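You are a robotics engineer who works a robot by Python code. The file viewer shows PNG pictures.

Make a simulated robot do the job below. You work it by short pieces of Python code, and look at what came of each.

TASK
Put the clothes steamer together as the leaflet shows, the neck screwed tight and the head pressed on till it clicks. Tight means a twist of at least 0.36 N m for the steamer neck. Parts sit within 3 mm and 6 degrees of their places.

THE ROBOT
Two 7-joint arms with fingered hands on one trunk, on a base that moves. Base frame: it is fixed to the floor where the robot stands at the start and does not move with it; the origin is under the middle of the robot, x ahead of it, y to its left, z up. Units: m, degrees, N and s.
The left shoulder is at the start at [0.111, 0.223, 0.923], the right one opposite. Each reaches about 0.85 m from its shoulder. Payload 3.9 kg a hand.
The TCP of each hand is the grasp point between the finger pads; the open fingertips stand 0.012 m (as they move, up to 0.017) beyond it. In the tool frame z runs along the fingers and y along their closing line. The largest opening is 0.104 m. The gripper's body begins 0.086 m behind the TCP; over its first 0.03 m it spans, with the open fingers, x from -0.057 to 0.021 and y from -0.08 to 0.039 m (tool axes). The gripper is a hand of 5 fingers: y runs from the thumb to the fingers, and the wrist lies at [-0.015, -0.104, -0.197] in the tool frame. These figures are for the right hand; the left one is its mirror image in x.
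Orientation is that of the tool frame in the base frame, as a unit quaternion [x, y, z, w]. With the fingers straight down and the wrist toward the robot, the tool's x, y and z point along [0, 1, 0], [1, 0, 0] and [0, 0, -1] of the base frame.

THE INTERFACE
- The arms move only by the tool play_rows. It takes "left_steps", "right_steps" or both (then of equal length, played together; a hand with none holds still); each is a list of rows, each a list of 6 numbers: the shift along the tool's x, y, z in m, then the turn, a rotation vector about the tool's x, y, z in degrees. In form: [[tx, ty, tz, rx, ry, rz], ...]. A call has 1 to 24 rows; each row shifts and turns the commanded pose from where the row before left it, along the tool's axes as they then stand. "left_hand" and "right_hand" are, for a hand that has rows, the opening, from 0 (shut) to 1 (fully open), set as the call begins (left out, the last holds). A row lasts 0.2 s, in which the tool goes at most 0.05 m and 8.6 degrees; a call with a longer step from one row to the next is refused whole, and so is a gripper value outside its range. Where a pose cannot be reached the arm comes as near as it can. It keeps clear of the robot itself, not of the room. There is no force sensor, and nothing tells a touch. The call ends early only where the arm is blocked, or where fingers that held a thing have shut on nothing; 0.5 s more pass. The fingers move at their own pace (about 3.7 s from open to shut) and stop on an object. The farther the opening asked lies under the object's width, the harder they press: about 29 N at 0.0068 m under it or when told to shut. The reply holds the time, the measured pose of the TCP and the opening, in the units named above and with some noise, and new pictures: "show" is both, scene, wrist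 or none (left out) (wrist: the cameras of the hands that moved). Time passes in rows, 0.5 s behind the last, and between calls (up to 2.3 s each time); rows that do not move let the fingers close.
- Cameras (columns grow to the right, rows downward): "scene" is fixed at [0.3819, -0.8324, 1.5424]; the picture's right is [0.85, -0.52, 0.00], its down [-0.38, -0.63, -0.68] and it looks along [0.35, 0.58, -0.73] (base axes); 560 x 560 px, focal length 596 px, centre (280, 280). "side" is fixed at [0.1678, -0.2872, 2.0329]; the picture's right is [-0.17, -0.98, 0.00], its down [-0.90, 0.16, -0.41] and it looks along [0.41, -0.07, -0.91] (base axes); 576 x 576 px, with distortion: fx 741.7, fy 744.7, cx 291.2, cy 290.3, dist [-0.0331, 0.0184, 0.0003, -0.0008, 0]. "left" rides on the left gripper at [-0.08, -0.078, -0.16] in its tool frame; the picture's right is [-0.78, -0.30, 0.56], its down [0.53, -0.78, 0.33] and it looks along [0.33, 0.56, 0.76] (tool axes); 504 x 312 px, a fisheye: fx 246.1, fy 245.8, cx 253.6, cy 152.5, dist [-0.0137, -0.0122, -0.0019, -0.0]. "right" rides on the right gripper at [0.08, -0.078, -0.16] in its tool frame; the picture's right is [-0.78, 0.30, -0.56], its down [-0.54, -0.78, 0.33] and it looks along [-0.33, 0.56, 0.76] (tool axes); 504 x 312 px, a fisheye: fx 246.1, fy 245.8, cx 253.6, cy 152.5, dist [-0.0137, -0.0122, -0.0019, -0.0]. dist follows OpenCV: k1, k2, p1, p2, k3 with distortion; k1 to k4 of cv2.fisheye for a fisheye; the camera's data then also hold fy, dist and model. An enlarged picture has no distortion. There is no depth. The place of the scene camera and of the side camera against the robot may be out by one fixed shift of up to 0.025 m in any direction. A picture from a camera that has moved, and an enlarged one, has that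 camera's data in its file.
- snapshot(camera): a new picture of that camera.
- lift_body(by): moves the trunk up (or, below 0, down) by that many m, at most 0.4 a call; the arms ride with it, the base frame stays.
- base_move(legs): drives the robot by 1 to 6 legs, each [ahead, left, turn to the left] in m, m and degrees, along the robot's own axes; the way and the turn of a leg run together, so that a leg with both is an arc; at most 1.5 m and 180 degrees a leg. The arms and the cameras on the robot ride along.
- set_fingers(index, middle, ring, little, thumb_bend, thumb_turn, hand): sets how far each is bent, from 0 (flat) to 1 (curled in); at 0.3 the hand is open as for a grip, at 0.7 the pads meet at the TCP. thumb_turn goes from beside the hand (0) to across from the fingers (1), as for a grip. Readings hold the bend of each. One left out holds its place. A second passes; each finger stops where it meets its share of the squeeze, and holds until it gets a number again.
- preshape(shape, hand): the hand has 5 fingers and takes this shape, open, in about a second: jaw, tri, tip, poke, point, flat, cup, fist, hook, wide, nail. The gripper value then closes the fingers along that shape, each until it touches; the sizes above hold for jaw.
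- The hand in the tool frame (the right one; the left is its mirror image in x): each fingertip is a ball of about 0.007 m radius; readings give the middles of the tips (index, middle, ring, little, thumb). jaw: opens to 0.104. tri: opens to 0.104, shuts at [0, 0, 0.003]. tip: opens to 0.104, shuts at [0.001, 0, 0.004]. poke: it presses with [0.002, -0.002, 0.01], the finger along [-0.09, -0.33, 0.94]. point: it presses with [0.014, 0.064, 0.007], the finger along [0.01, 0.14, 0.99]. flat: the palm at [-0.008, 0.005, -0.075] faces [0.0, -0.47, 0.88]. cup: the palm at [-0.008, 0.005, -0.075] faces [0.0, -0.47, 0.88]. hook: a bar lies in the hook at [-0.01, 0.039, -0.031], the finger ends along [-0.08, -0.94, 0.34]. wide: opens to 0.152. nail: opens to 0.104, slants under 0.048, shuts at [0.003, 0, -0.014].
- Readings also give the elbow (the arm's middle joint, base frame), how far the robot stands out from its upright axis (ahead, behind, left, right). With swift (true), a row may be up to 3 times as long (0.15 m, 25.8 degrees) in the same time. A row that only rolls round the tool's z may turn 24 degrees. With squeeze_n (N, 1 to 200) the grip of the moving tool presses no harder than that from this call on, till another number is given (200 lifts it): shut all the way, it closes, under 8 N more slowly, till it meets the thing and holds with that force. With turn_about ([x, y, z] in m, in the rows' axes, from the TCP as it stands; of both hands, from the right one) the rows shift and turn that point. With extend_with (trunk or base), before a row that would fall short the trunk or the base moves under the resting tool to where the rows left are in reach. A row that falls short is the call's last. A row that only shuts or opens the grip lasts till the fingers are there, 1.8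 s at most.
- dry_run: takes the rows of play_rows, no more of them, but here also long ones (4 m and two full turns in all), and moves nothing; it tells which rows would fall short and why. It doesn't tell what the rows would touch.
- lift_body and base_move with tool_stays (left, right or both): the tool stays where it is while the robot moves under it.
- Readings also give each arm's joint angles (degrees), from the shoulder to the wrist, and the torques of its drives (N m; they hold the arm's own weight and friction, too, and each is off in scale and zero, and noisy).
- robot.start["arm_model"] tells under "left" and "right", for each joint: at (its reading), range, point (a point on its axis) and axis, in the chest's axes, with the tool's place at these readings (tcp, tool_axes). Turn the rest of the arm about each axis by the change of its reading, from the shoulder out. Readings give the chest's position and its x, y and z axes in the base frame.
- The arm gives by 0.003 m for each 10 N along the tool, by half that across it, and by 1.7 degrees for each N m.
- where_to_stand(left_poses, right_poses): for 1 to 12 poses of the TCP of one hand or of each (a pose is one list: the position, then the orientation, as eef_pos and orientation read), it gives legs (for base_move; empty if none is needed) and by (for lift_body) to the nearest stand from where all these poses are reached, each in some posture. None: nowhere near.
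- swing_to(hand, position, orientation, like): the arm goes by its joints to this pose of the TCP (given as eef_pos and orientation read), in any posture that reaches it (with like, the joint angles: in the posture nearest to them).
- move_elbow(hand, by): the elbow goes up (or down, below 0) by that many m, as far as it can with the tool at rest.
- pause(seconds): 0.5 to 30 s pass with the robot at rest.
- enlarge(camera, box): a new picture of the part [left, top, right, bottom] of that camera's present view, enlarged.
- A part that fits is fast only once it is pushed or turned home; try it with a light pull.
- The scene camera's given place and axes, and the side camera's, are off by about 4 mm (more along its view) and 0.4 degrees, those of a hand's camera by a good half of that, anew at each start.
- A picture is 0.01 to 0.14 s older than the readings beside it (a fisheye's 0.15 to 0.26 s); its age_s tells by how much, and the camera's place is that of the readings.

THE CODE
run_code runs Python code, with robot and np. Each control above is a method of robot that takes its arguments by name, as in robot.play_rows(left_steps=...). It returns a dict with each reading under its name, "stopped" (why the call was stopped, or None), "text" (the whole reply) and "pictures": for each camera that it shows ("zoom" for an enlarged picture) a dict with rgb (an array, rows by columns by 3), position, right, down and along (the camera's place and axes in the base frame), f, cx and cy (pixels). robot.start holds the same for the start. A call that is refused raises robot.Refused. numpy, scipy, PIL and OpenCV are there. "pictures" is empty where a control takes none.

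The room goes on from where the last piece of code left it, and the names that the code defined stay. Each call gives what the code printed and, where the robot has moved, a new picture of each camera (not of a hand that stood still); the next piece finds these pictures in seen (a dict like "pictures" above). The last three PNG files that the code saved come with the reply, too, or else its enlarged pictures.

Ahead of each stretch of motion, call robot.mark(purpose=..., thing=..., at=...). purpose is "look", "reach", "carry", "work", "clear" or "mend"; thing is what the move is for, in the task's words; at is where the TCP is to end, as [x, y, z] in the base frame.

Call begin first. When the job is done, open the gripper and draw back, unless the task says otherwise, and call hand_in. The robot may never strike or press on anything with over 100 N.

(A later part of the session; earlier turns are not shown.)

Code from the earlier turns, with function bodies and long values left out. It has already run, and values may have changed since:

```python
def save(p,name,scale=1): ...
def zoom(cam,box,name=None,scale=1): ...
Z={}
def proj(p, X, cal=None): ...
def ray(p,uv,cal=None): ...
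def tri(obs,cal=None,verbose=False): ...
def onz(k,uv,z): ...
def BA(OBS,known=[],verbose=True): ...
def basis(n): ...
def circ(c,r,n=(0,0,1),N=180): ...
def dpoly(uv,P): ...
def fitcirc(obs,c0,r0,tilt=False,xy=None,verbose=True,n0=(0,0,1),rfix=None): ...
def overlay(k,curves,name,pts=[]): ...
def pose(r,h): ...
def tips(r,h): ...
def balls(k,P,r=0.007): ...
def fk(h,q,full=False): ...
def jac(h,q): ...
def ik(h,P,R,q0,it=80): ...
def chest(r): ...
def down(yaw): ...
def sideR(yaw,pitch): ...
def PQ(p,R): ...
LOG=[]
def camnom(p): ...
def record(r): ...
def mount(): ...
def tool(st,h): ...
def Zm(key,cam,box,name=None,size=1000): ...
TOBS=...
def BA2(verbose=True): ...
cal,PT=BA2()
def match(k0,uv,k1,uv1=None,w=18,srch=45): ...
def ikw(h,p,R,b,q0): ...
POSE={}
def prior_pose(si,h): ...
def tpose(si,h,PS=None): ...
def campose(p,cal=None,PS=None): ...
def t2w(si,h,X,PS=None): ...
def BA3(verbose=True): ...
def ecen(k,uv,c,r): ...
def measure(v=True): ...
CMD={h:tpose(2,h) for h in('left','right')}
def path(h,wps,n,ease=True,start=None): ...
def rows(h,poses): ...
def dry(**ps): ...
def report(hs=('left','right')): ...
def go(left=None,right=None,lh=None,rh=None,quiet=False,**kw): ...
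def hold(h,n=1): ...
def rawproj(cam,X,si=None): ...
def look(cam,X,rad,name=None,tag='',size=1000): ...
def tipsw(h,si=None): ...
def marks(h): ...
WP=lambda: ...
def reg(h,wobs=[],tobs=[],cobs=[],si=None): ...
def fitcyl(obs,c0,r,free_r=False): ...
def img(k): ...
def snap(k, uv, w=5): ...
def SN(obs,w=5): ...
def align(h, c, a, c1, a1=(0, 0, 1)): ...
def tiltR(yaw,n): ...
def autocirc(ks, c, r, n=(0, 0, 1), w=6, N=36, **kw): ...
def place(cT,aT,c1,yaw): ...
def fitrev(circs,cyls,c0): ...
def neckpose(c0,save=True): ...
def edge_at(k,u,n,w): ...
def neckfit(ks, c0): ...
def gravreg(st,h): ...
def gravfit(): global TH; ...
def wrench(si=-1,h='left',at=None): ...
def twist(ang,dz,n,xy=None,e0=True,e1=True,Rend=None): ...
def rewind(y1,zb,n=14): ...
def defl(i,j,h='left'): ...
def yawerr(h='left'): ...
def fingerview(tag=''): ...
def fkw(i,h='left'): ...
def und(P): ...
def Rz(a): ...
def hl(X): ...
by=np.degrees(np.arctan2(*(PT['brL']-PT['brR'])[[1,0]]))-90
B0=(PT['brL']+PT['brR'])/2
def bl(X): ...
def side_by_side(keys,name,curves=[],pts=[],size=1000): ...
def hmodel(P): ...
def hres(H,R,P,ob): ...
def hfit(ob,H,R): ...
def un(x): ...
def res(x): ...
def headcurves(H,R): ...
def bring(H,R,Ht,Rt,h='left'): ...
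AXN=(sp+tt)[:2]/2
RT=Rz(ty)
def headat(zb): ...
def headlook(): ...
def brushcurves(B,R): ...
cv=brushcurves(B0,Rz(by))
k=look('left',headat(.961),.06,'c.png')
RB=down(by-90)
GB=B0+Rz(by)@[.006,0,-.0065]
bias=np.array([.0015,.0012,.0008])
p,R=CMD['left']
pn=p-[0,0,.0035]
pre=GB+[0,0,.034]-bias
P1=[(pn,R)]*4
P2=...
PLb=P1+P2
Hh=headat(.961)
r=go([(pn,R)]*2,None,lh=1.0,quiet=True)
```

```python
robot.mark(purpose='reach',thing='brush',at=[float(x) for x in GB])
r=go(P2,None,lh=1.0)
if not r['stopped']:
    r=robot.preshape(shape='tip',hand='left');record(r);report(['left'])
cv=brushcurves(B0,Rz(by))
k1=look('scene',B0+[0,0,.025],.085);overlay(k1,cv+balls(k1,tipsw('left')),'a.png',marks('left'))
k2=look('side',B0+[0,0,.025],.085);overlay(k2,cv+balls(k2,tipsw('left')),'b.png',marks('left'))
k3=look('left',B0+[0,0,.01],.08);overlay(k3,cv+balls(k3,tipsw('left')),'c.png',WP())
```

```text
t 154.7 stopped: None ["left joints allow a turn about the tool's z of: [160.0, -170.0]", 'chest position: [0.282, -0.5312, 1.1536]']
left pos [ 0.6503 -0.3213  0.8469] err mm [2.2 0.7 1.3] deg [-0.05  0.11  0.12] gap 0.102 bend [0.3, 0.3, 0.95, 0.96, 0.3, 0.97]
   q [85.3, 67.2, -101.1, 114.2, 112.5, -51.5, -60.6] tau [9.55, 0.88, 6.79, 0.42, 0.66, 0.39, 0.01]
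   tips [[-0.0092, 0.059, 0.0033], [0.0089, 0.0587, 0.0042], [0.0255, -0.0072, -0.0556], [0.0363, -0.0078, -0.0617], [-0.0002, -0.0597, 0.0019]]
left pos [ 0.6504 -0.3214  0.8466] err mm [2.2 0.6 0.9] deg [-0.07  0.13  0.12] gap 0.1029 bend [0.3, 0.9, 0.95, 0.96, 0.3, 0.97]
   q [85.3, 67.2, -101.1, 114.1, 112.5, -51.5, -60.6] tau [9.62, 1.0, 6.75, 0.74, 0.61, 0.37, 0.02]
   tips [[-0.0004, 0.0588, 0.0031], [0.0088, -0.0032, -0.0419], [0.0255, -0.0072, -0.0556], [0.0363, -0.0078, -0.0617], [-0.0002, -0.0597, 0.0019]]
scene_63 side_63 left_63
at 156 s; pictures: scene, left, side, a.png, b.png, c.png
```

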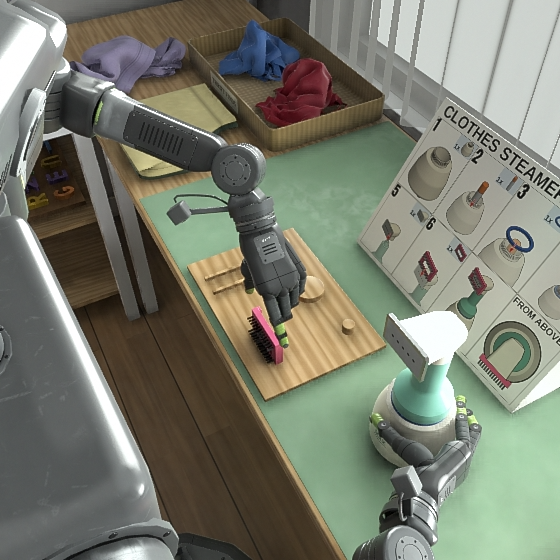

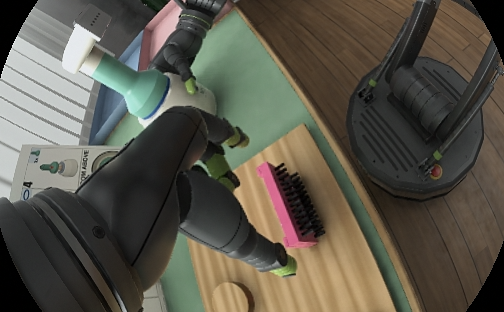

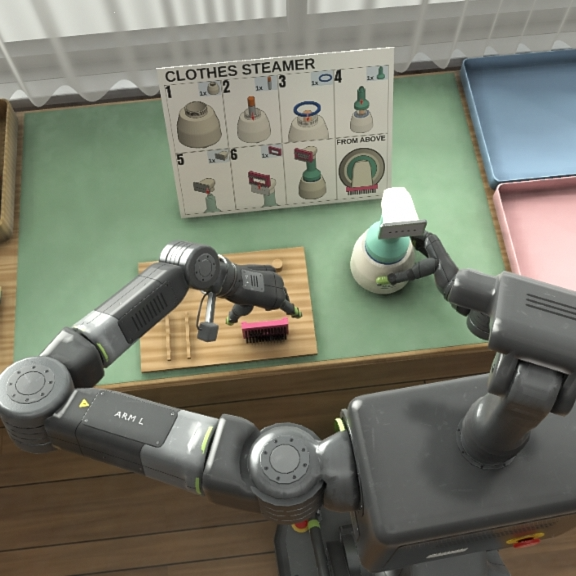

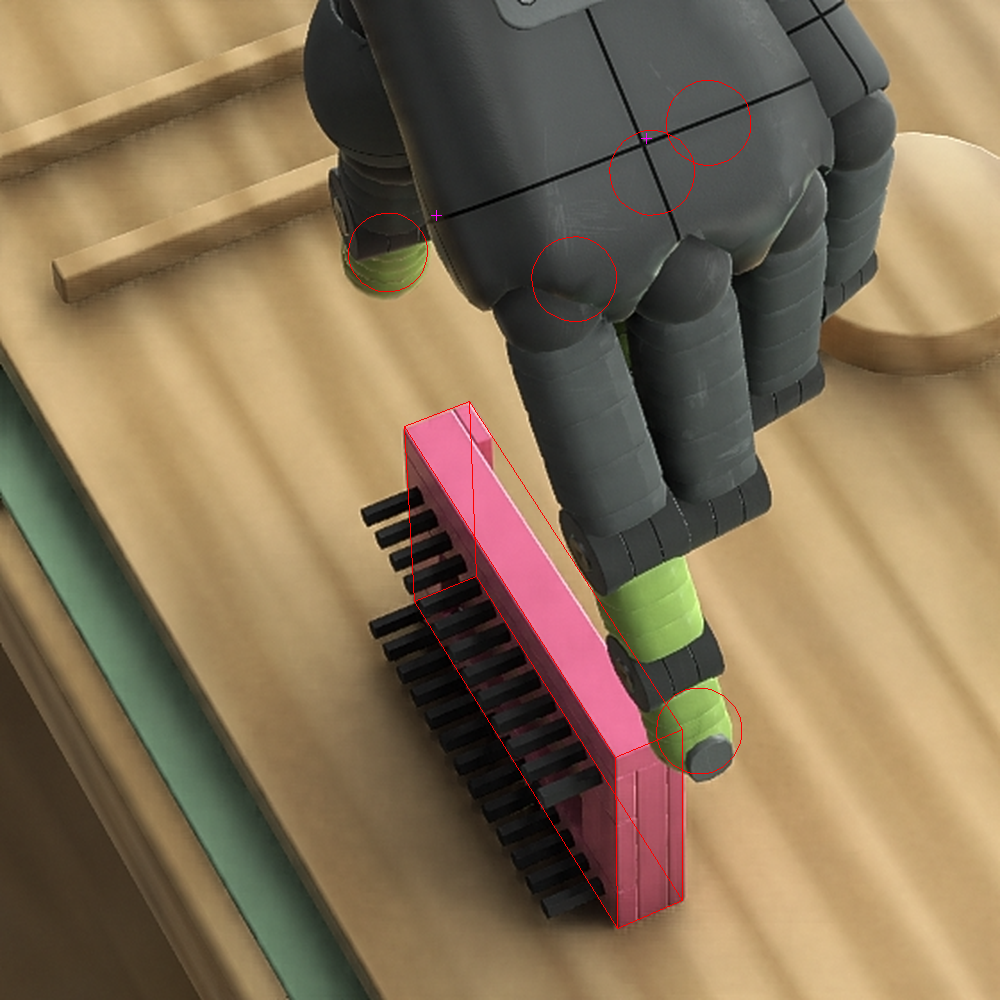

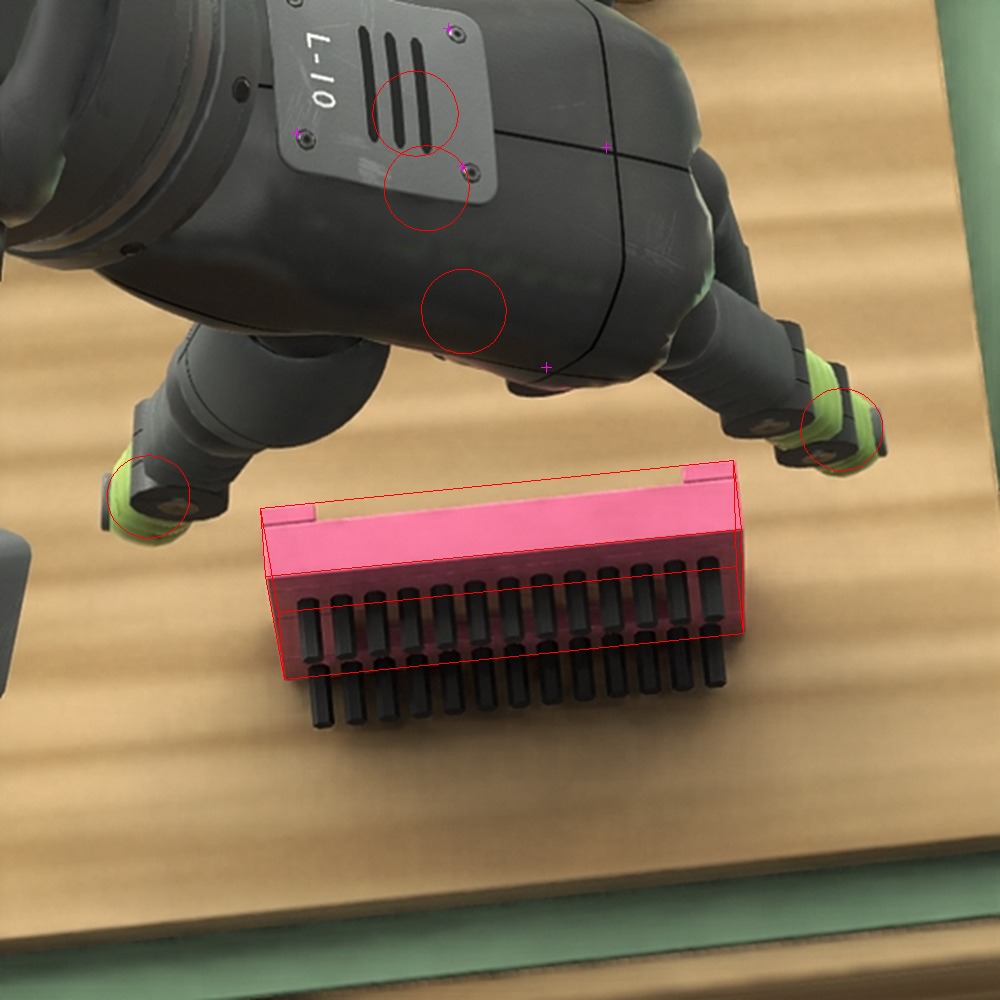

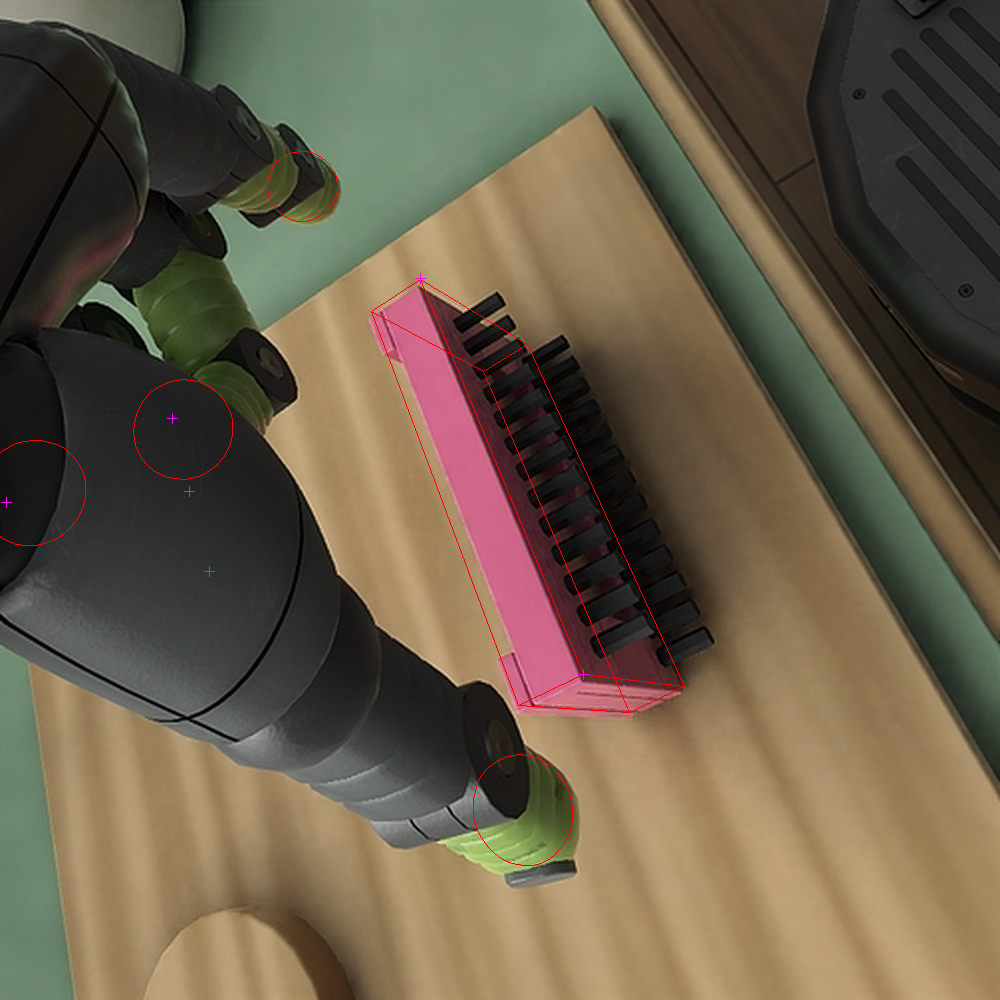

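```python
si=len(LOG)-1
for n in TOBS: print(n,np.round(proj(Z[k2],t2w(si,'left',PT[n]))),np.round(proj(Z[k1],t2w(si,'left',PT[n]))))
pa,Ra=reg('left',wobs=[(k3,np.array([419,286]),PT['brR']),(k3,np.array([582,680]),PT['brL'])],tobs=[(k1,np.array([648,145]),'xS'),(k2,np.array([616,153]),'xS'),(k2,np.array([471,173]),'sI'),(k2,np.array([457,34]),'sL')])
for X in tipsw('left'): print(bl(X))
overlay(k3,cv+balls(k3,tipsw('left')),'a.png',WP())
Zm('side_leaf6','side',[225,125,395,215],'b.png')
POSE[(si,'right')]=POSE[(52,'right')]
k4=look('right',B0+[0,0,.02],.08);overlay(k4,cv+balls(k4,tipsw('left')),'c.png')
```

```text
sI [463. 167.] [532.  -9.]
sL [449.  29.] [670. -59.]
sI2 [298. 134.] [ 457. -193.]
xT [607. 148.] [647. 139.]
xS [547. 368.] [437. 216.]
left reg [ 0.6617 -0.3267  0.8425] vs cmd mm [13.5 -4.7 -3.2] deg [0.02 2.16 1.26] res [ 31.2 -15.2  38.8  -0.4 -74.9  49.5 -31.2  90.8   8.2 -58.    6.3 -54.2]
[ 19.2 -63.9  20.5]
[28.7 -1.6 65. ]
[45.8  2.8 78.1]
[56.8  3.6 83.8]
[16.8 54.6 21.5]
right_63
at 156 s; pictures: a.png, b.png, c.png
```

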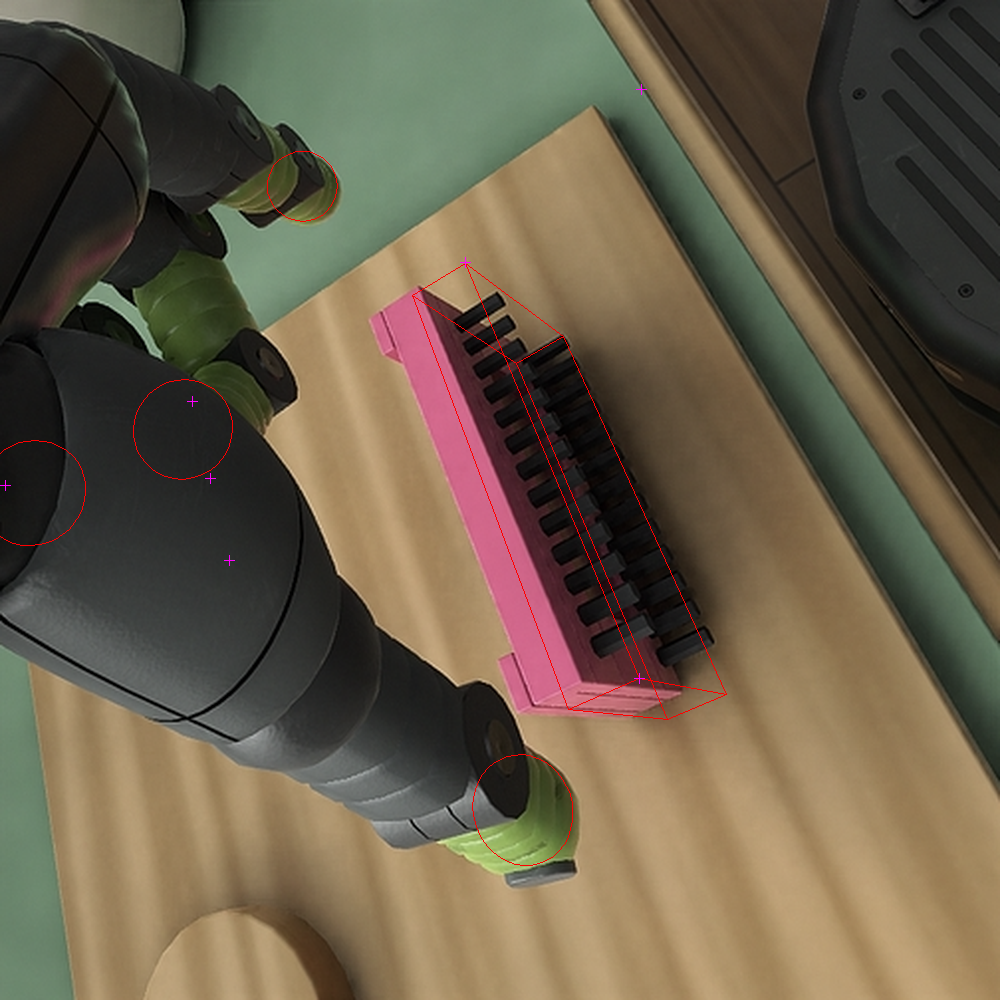

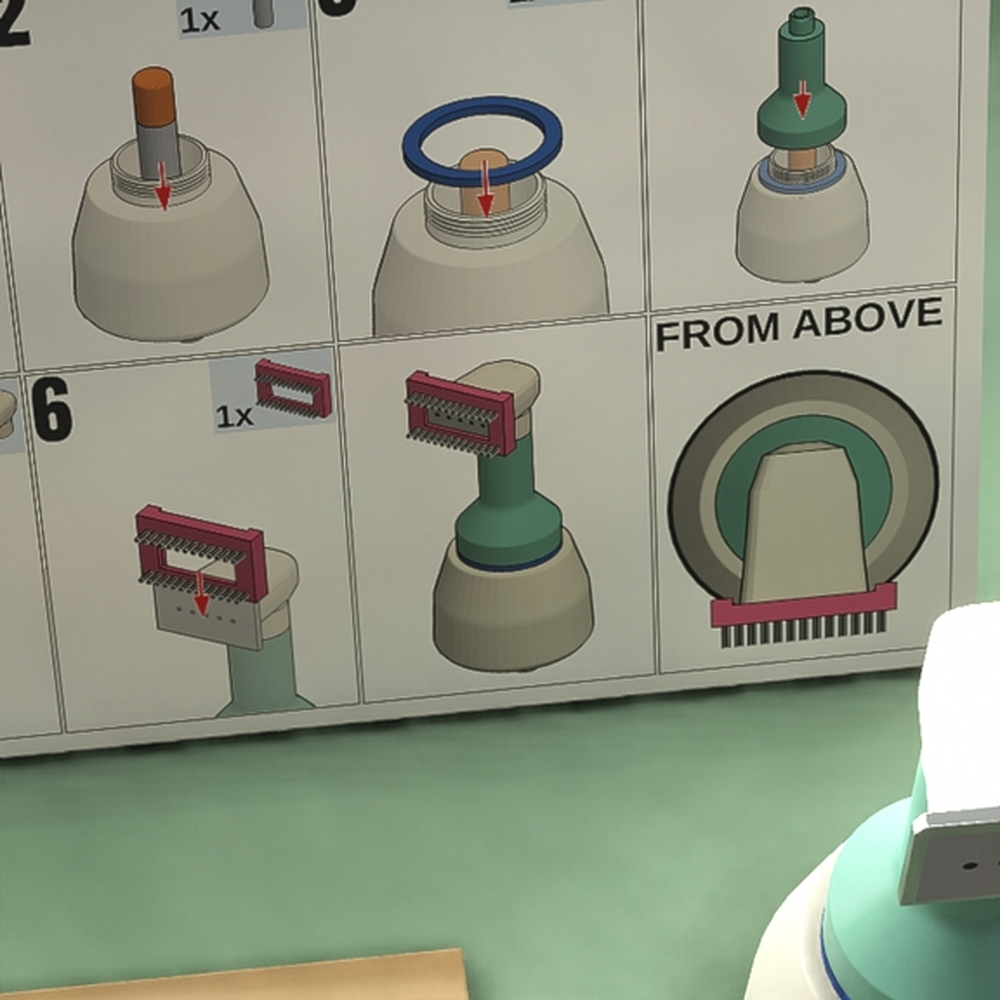

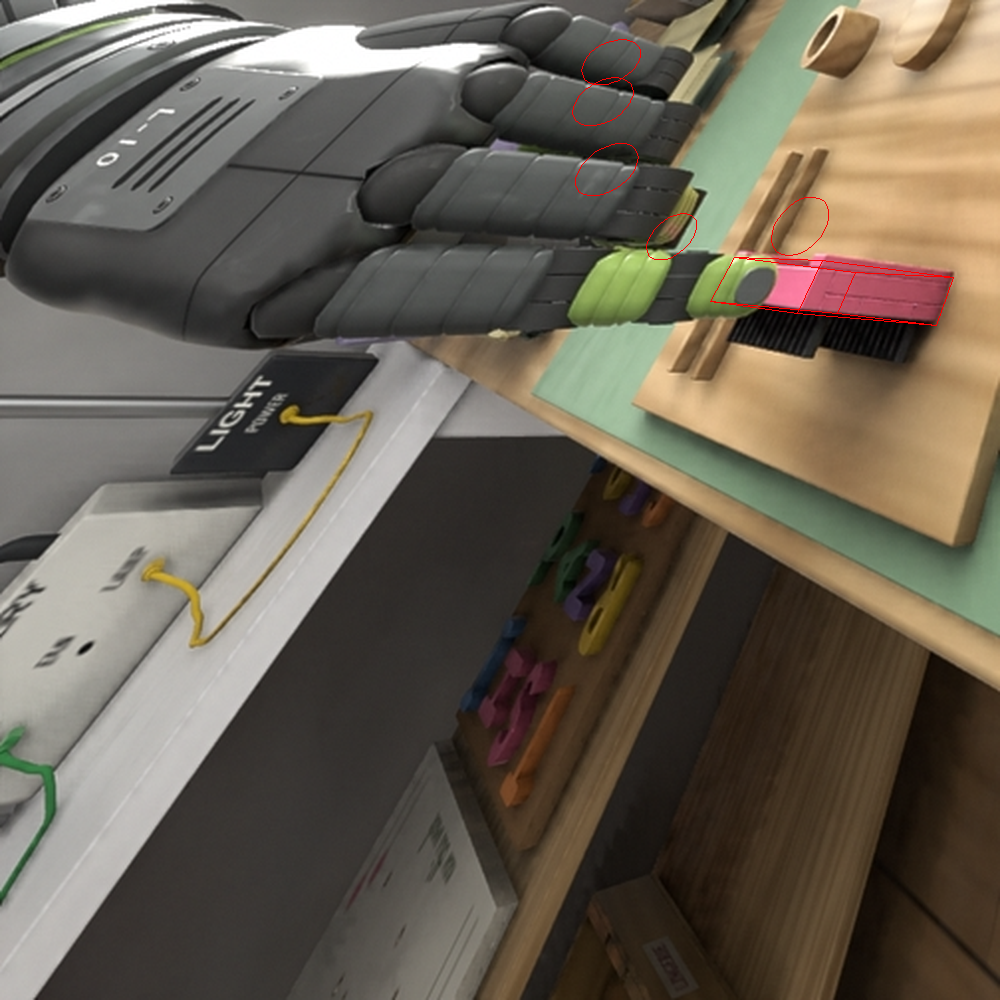

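```python
pa,Ra=reg('left',wobs=[(k3,np.array([419,286]),PT['brR']),(k3,np.array([582,680]),PT['brL'])],tobs=[(k1,np.array([648,145]),'xT'),(k2,np.array([616,153]),'xT'),(k2,np.array([471,173]),'sI'),(k2,np.array([457,34]),'sL')])
for X in tipsw('left'): print(bl(X))
overlay(k3,cv+balls(k3,tipsw('left')),'a.png',WP())
overlay(k4,cv+balls(k4,tipsw('left')),'b.png',marks('left'))
q=np.r_[AXN,.985]-[.02,0,0]
kh1=look('scene',q,.07,tag='h');kh2=look('side',q,.07,tag='h');overlay(kh2,headcurves(headat(.961),RT),'c.png')
for st in LOG:
    t=st['left_fingertips']
    if 0.04<t[0][1]<0.057: print(st['left_finger_gap'],t[0],t[4])
```

```text
left reg [ 0.6496 -0.3224  0.8464] vs cmd mm [ 1.4 -0.4  0.7] deg [-0.02  0.11  0.11] res [-0.3 -0.9  0.3  1.7 -1.2  0.9 -1.3 -0.4 -0.1 -1.  -0.2 -0.4]
[  5.7 -60.4  24.4]
[14.9  1.7 69.3]
[31.6  5.7 83. ]
[42.4  6.3 89.1]
[ 5.7 58.1 25.5]
scene_63h side_63h 0.0966 [-0.0088, 0.0549, 0.004] [0.0001, -0.055, 0.004]
0.0893 [-0.009, 0.0517, 0.0039] [-0.0002, -0.0534, 0.0025]
0.0713 [-0.0093, 0.044, 0.0043] [0.0004, -0.0418, 0.0027]
0.0713 [-0.0086, 0.043, 0.0038] [-0.0001, -0.0434, 0.003]
0.0711 [-0.0086, 0.043, 0.0038] [0.0018, -0.0429, 0.0019]
0.0709 [-0.0086, 0.043, 0.0038] [-0.0012, -0.0429, 0.003]
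0.0842 [-0.0091, 0.0489, 0.0042] [0.0005, -0.0502, 0.0034]
0.0841 [-0.0091, 0.0489, 0.0042] [0.0005, -0.0502, 0.0034]
0.0698 [-0.009, 0.0412, 0.0046] [-0.0001, -0.0433, 0.0027]
at 156 s; pictures: a.png, b.png, c.png
```

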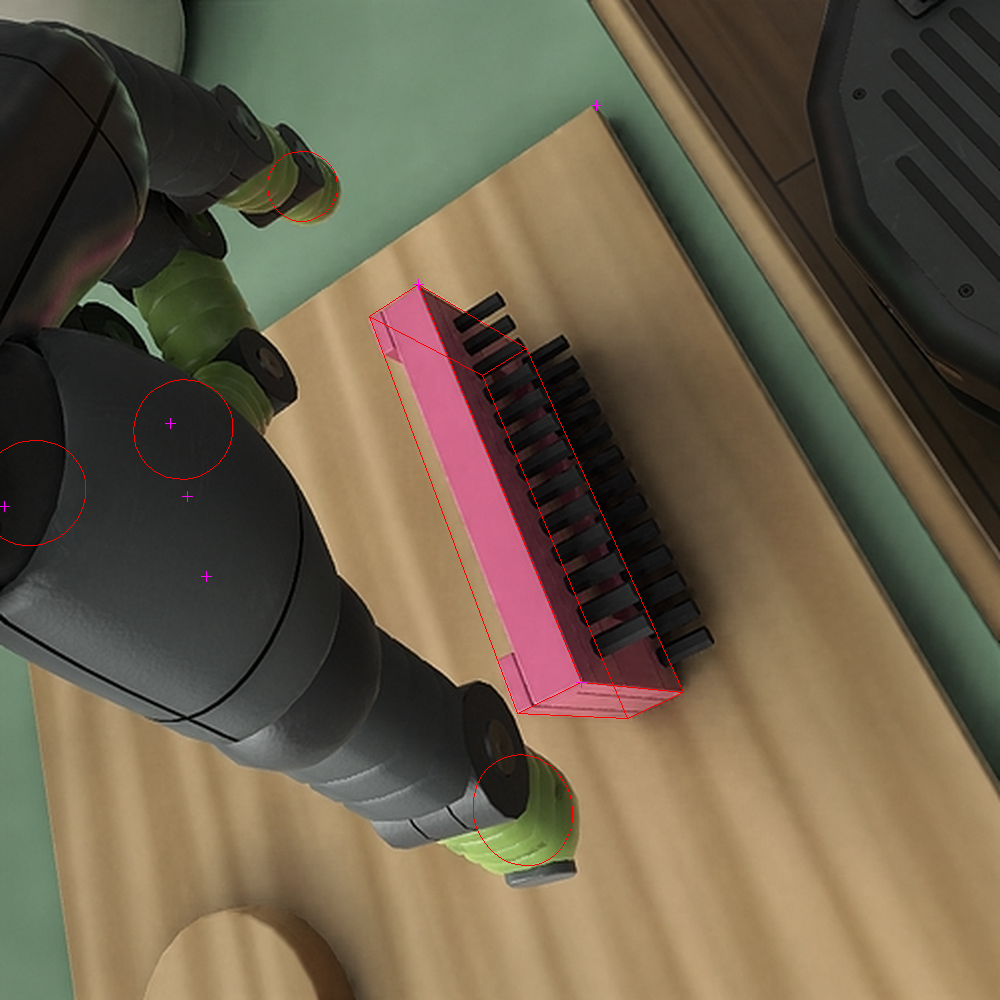

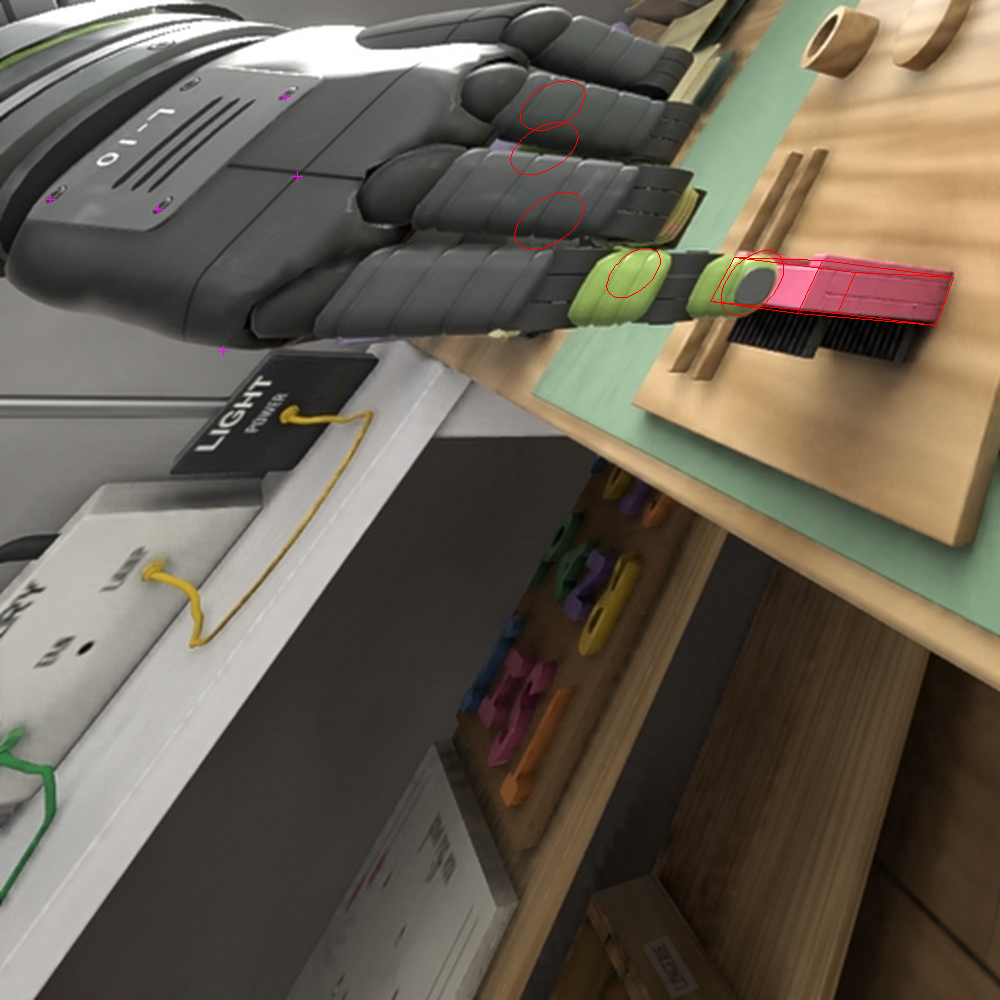

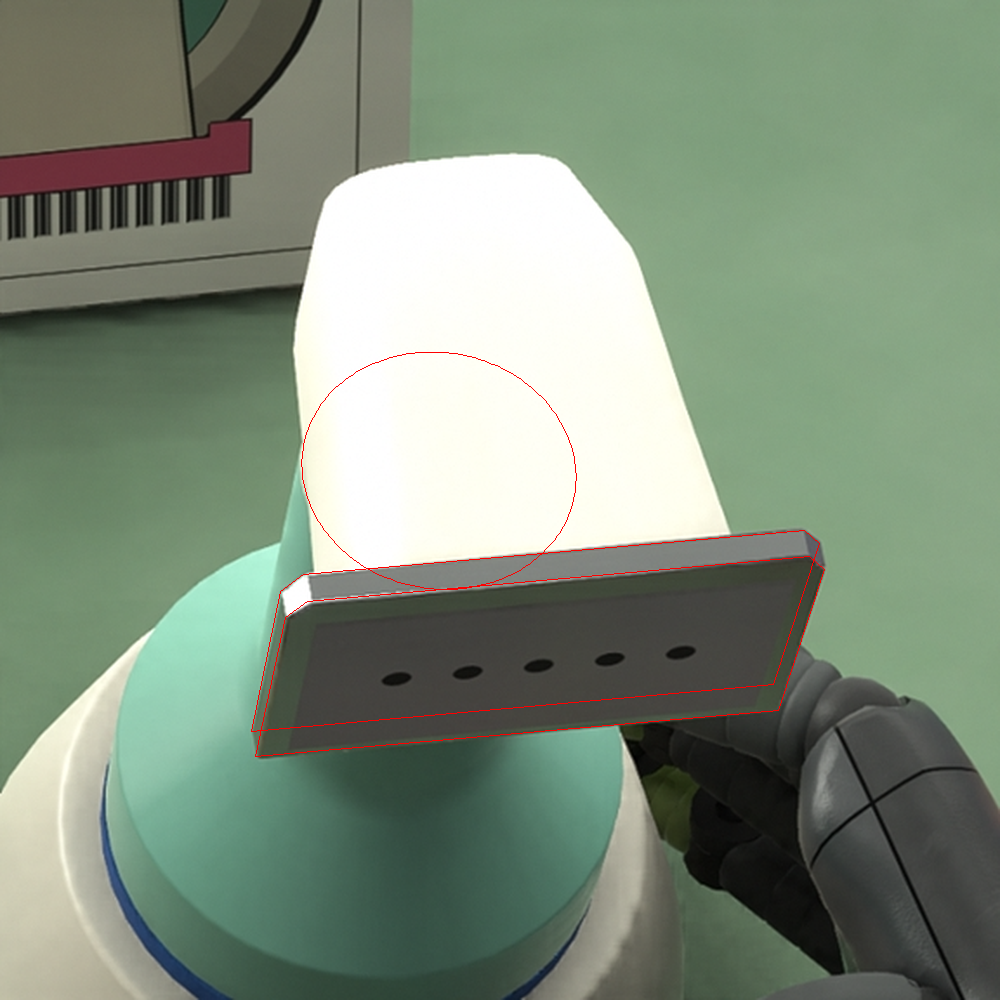

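```python
p,R=CMD['left'];g=p+Rz(by)@[.0002,.0010,-.0325]
robot.mark(purpose='reach',thing='brush',at=[float(x) for x in g])
r=go(path('left',[(g,R)],5),None,lh=.92,squeeze_n=18,quiet=True)
r=go(hold('left',2),None,lh=.6,squeeze_n=18)
k1=look('scene',B0+[0,0,.015],.085);overlay(k1,cv+balls(k1,tipsw('left')),'a.png',marks('left'))
k2=look('side',B0+[0,0,.025],.085);overlay(k2,cv+balls(k2,tipsw('left')),'b.png',marks('left'))
k3=look('left',B0+[0,0,-.015],.065);overlay(k3,cv+balls(k3,tipsw('left')),'c.png',WP())
```

```text
t 158.6 stopped: None ["left joints allow a turn about the tool's z of: [160.0, -180.0]", 'chest position: [0.282, -0.5312, 1.1536]']
left pos [ 0.6499 -0.3193  0.8144] err mm [1.5 1.7 1.2] deg [0.05 0.1  0.23] gap 0.0816 bend [0.37, 0.98, 1.0, 1.0, 0.42, 0.99]
   q [81.1, 65.8, -101.9, 111.6, 111.2, -48.4, -63.4] tau [10.04, 1.1, 6.37, 0.87, 0.57, 0.28, 0.08]
   tips [[0.0002, 0.0484, 0.0057], [0.0092, -0.003, -0.0551], [0.0241, -0.0069, -0.0621], [0.0357, -0.0067, -0.0681], [0.0002, -0.0443, 0.0038]]
scene_65 side_65 left_65
at 159 s; pictures: scene, left, side, a.png, b.png, c.png
```

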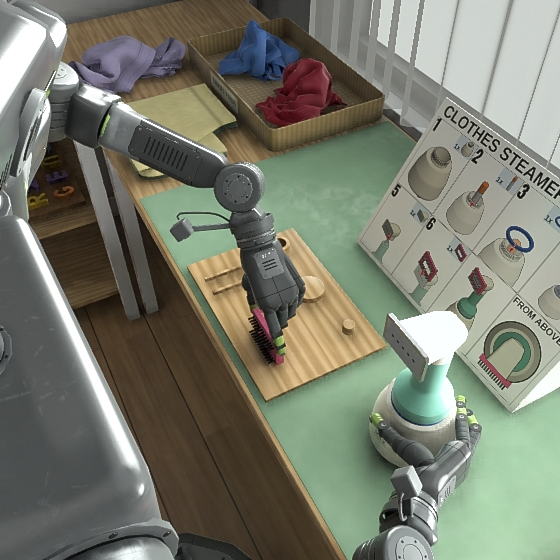

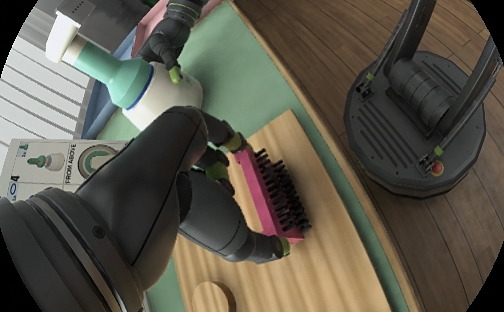

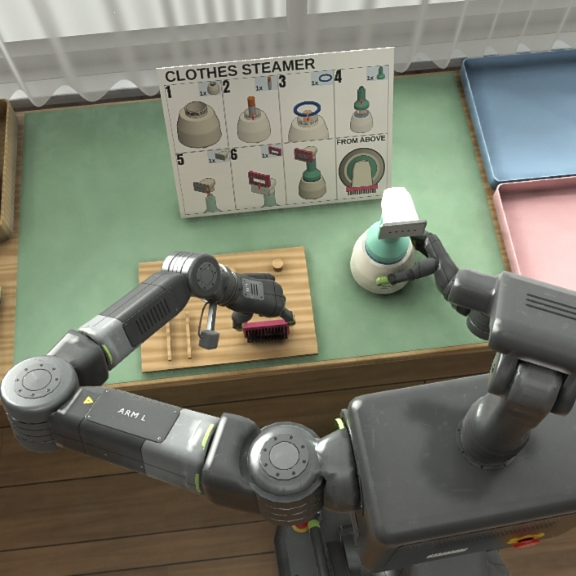

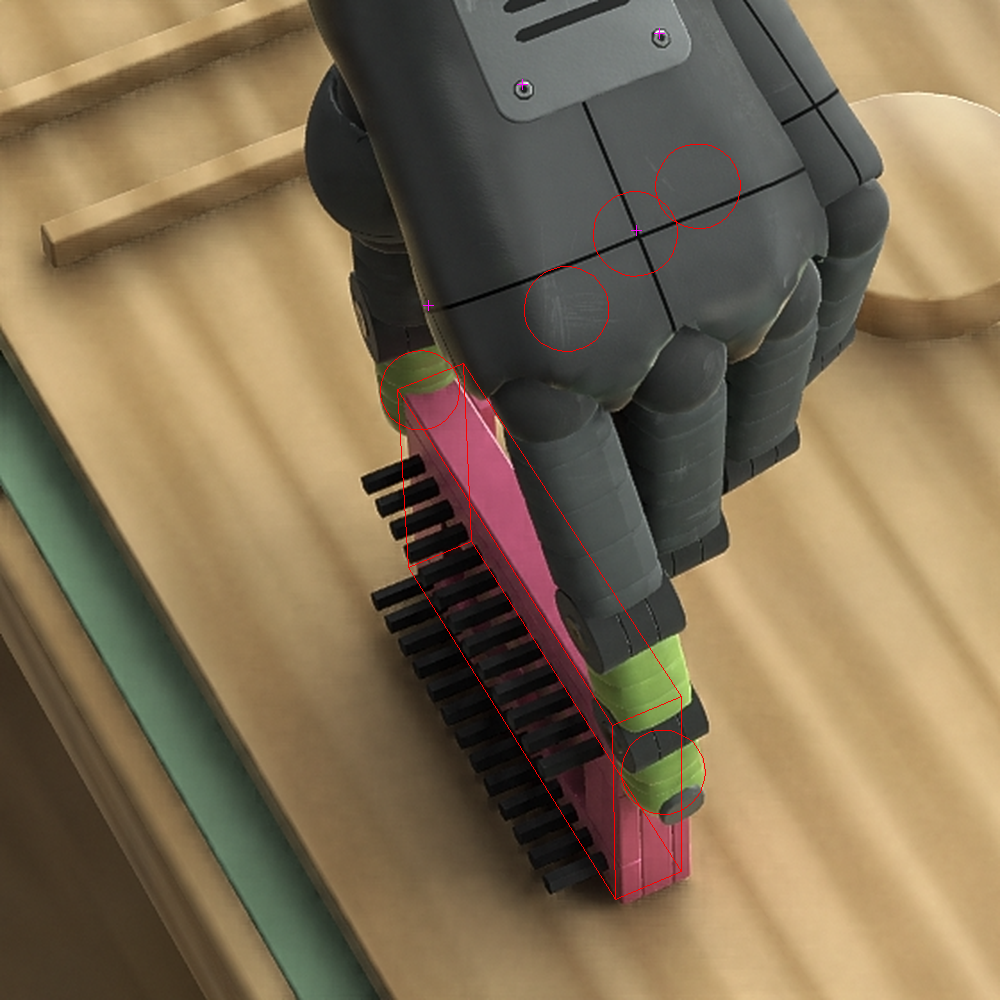

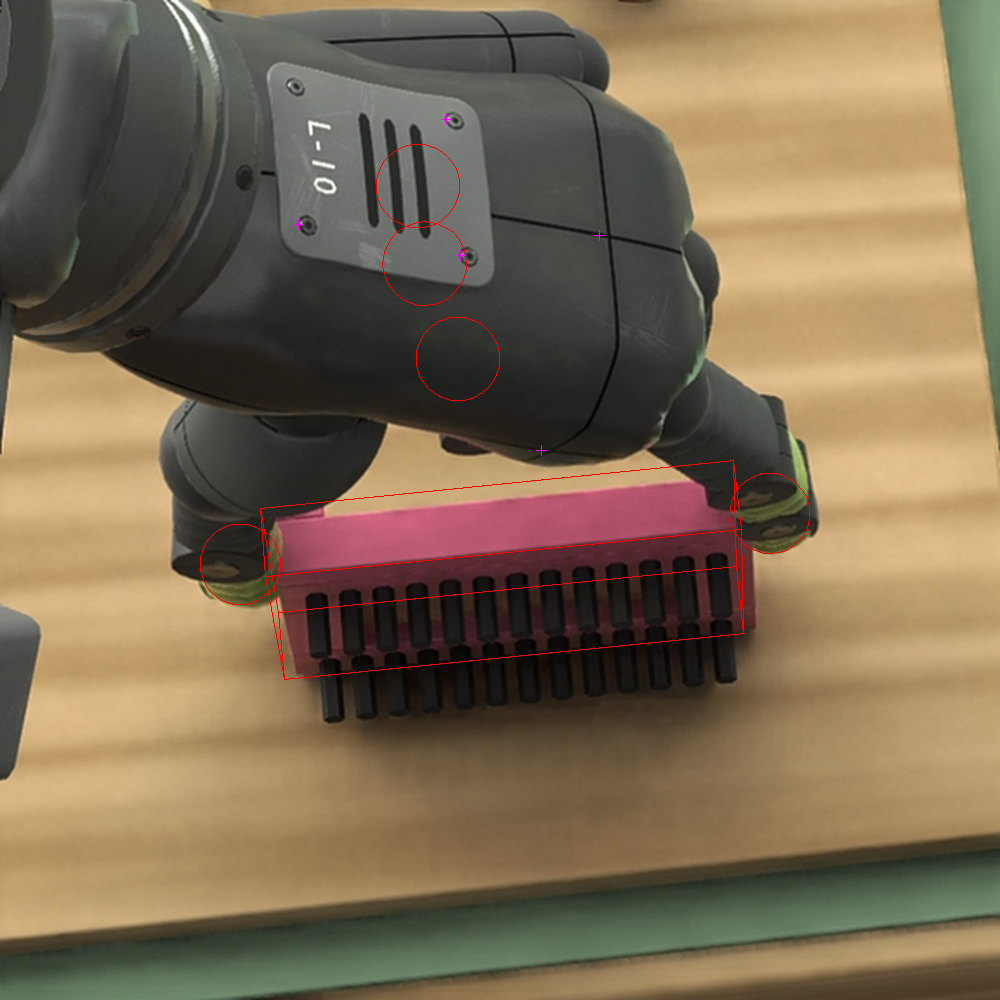

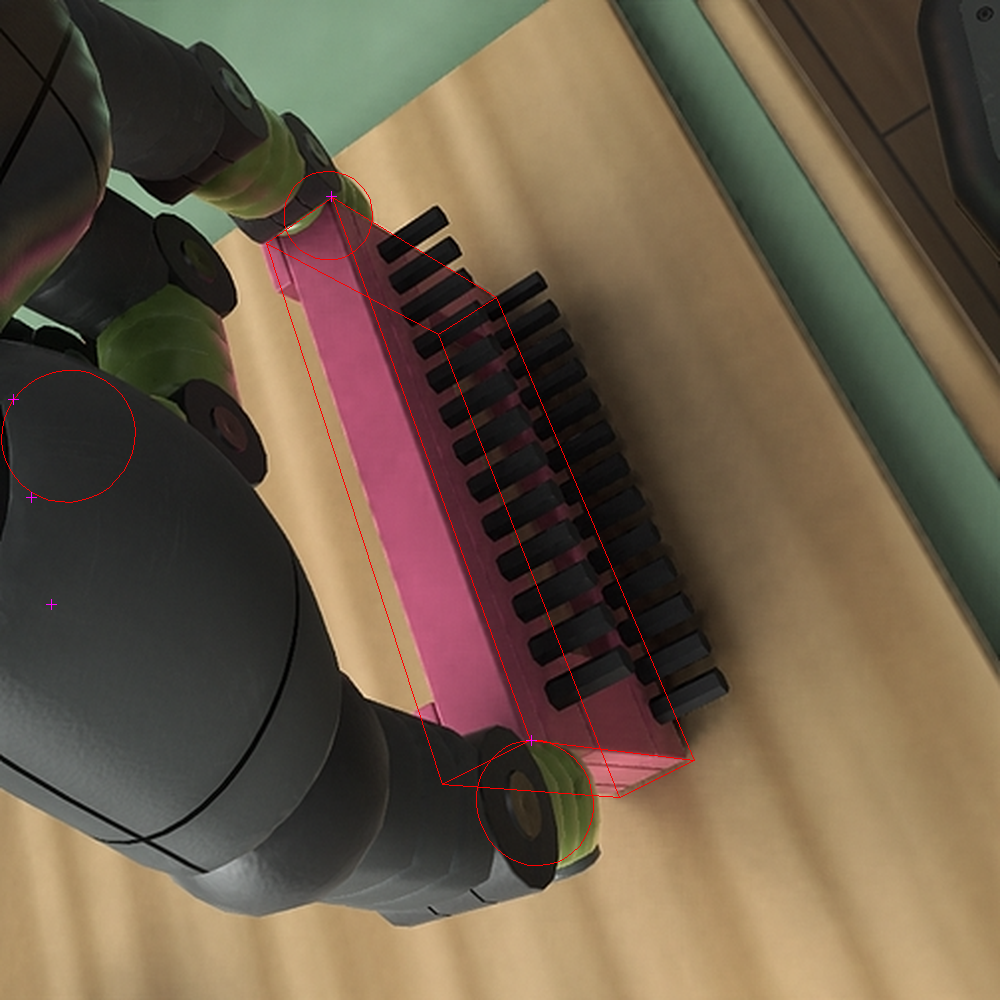

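```python
Hh=headat(.961)
def brushat(gap): return Hh+RT@[-.0041,0,.0229+.050+gap]
Bc=B0+[.0004,-.0016,0];Rc=Rz(by)
pt,Rt=bring(Bc,Rc,brushat(.007),RT)
p,R=CMD['left']
PLc=path('left',[(p+[0,0,.035],R),(p+[.008,-.03,.18],R),([.675,-.43,pt[2]+.005],Rt),([.69,-.525,pt[2]+.013],Rt),(pt,Rt)],22)
for q,Q in PLc:
    C=np.vstack(brushcurves(q+Q@R.T@(Bc-p),Q@R.T@Rc));l=(C-Hh)@RT
    lo=np.array([-.02,-.037,-.25]);hi=np.array([.085,.037,.023])
    print(np.round(q,3),np.round(1000*np.linalg.norm(np.maximum(0,np.maximum(lo-l.max(0),l.min(0)-hi)))),end=' | ')
dry(left=PLc)
robot.mark(purpose='carry',thing='brush',at=[float(x) for x in pt])
r=go(PLc,None)
def brushlook(B,Rb,X=None,rad=.075):
    si=len(LOG)-1;POSE[(si,'right')]=POSE[(56,'right')]
    X=(B+Rb@[.005,0,-.035]) if X is None else X
    cv=brushcurves(B,Rb)+headcurves(Hh,RT)
    k1=look('scene',X,rad);overlay(k1,cv,'a.png',marks('left'));k2=look('side',X,rad);overlay(k2,cv,'b.png',marks('left'))
    k4=look('left',X,rad)
    k3=look('right',X,rad*.8);overlay(k3,cv,'c.png');return k1,k2,k3,k4
k1,k2,k3,k4=brushlook(brushat(.007),RT);wrench()
```

```text
[ 0.648 -0.321  0.816] 156.0 | [ 0.648 -0.321  0.825] 156.0 | [ 0.648 -0.321  0.84 ] 156.0 | [ 0.649 -0.321  0.861] 156.0 | [ 0.649 -0.324  0.887] 153.0 | [ 0.65  -0.328  0.914] 149.0 | [ 0.652 -0.334  0.941] 142.0 | [ 0.654 -0.342  0.966] 135.0 | [ 0.656 -0.35   0.989] 127.0 | [ 0.659 -0.36   1.012] 116.0 | [ 0.663 -0.375  1.037] 101.0 | [ 0.667 -0.394  1.059] 82.0 | [ 0.672 -0.414  1.075] 62.0 | [ 0.676 -0.435  1.082] 42.0 | [ 0.68  -0.46   1.086] 23.0 | [ 0.685 -0.486  1.088] 18.0 | [ 0.688 -0.509  1.089] 20.0 | [ 0.69  -0.527  1.089] 20.0 | [ 0.692 -0.539  1.085] 16.0 | [ 0.693 -0.548  1.081] 11.0 | [ 0.693 -0.554  1.077] 8.0 | [ 0.693 -0.556  1.076] 7.0 | left_steps 22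 max step 0.0293 0.11
every row is in reach
left fingertips at the last pose, as now bent (base frame): [[0.692, -0.603, 1.073], [0.704, -0.552, 1.133], [0.72, -0.549, 1.14], [0.732, -0.55, 1.146], [0.698, -0.511, 1.074]]
t 164.3 stopped: None ["left joints allow a turn about the tool's z of: [140.0, -200.0]", 'chest position: [0.2821, -0.532, 1.156]']
left pos [ 0.6951 -0.5553  1.0781] err mm [1.7 0.4 1.8] deg [-0.02 -0.03  0.07] gap 0.0822 bend [0.36, 1.0, 1.0, 1.0, 0.42, 0.99]
   q [111.0, 28.1, -90.8, 99.5, 121.9, -60.8, -25.4] tau [13.86, 0.16, 7.49, -2.02, 0.41, 0.51, -0.02]
   tips [[-0.0003, 0.0497, 0.0043], [0.0096, -0.0018, -0.0583], [0.025, -0.0042, -0.0653], [0.0378, -0.0054, -0.0703], [0.0008, -0.043, 0.0044]]
scene_66 side_66 left_66 right_66 hand exerts F [0.2 1.1 0.7] M [-0.13  0.11 -0.1 ] sd [0.75 1.27 0.53 0.27 0.15 0.11] dtau [-0.38  0.51  0.38 -0.15  0.07 -0.07 -0.03]
at 164 s; pictures: scene, left, side, a.png, b.png, c.png
```

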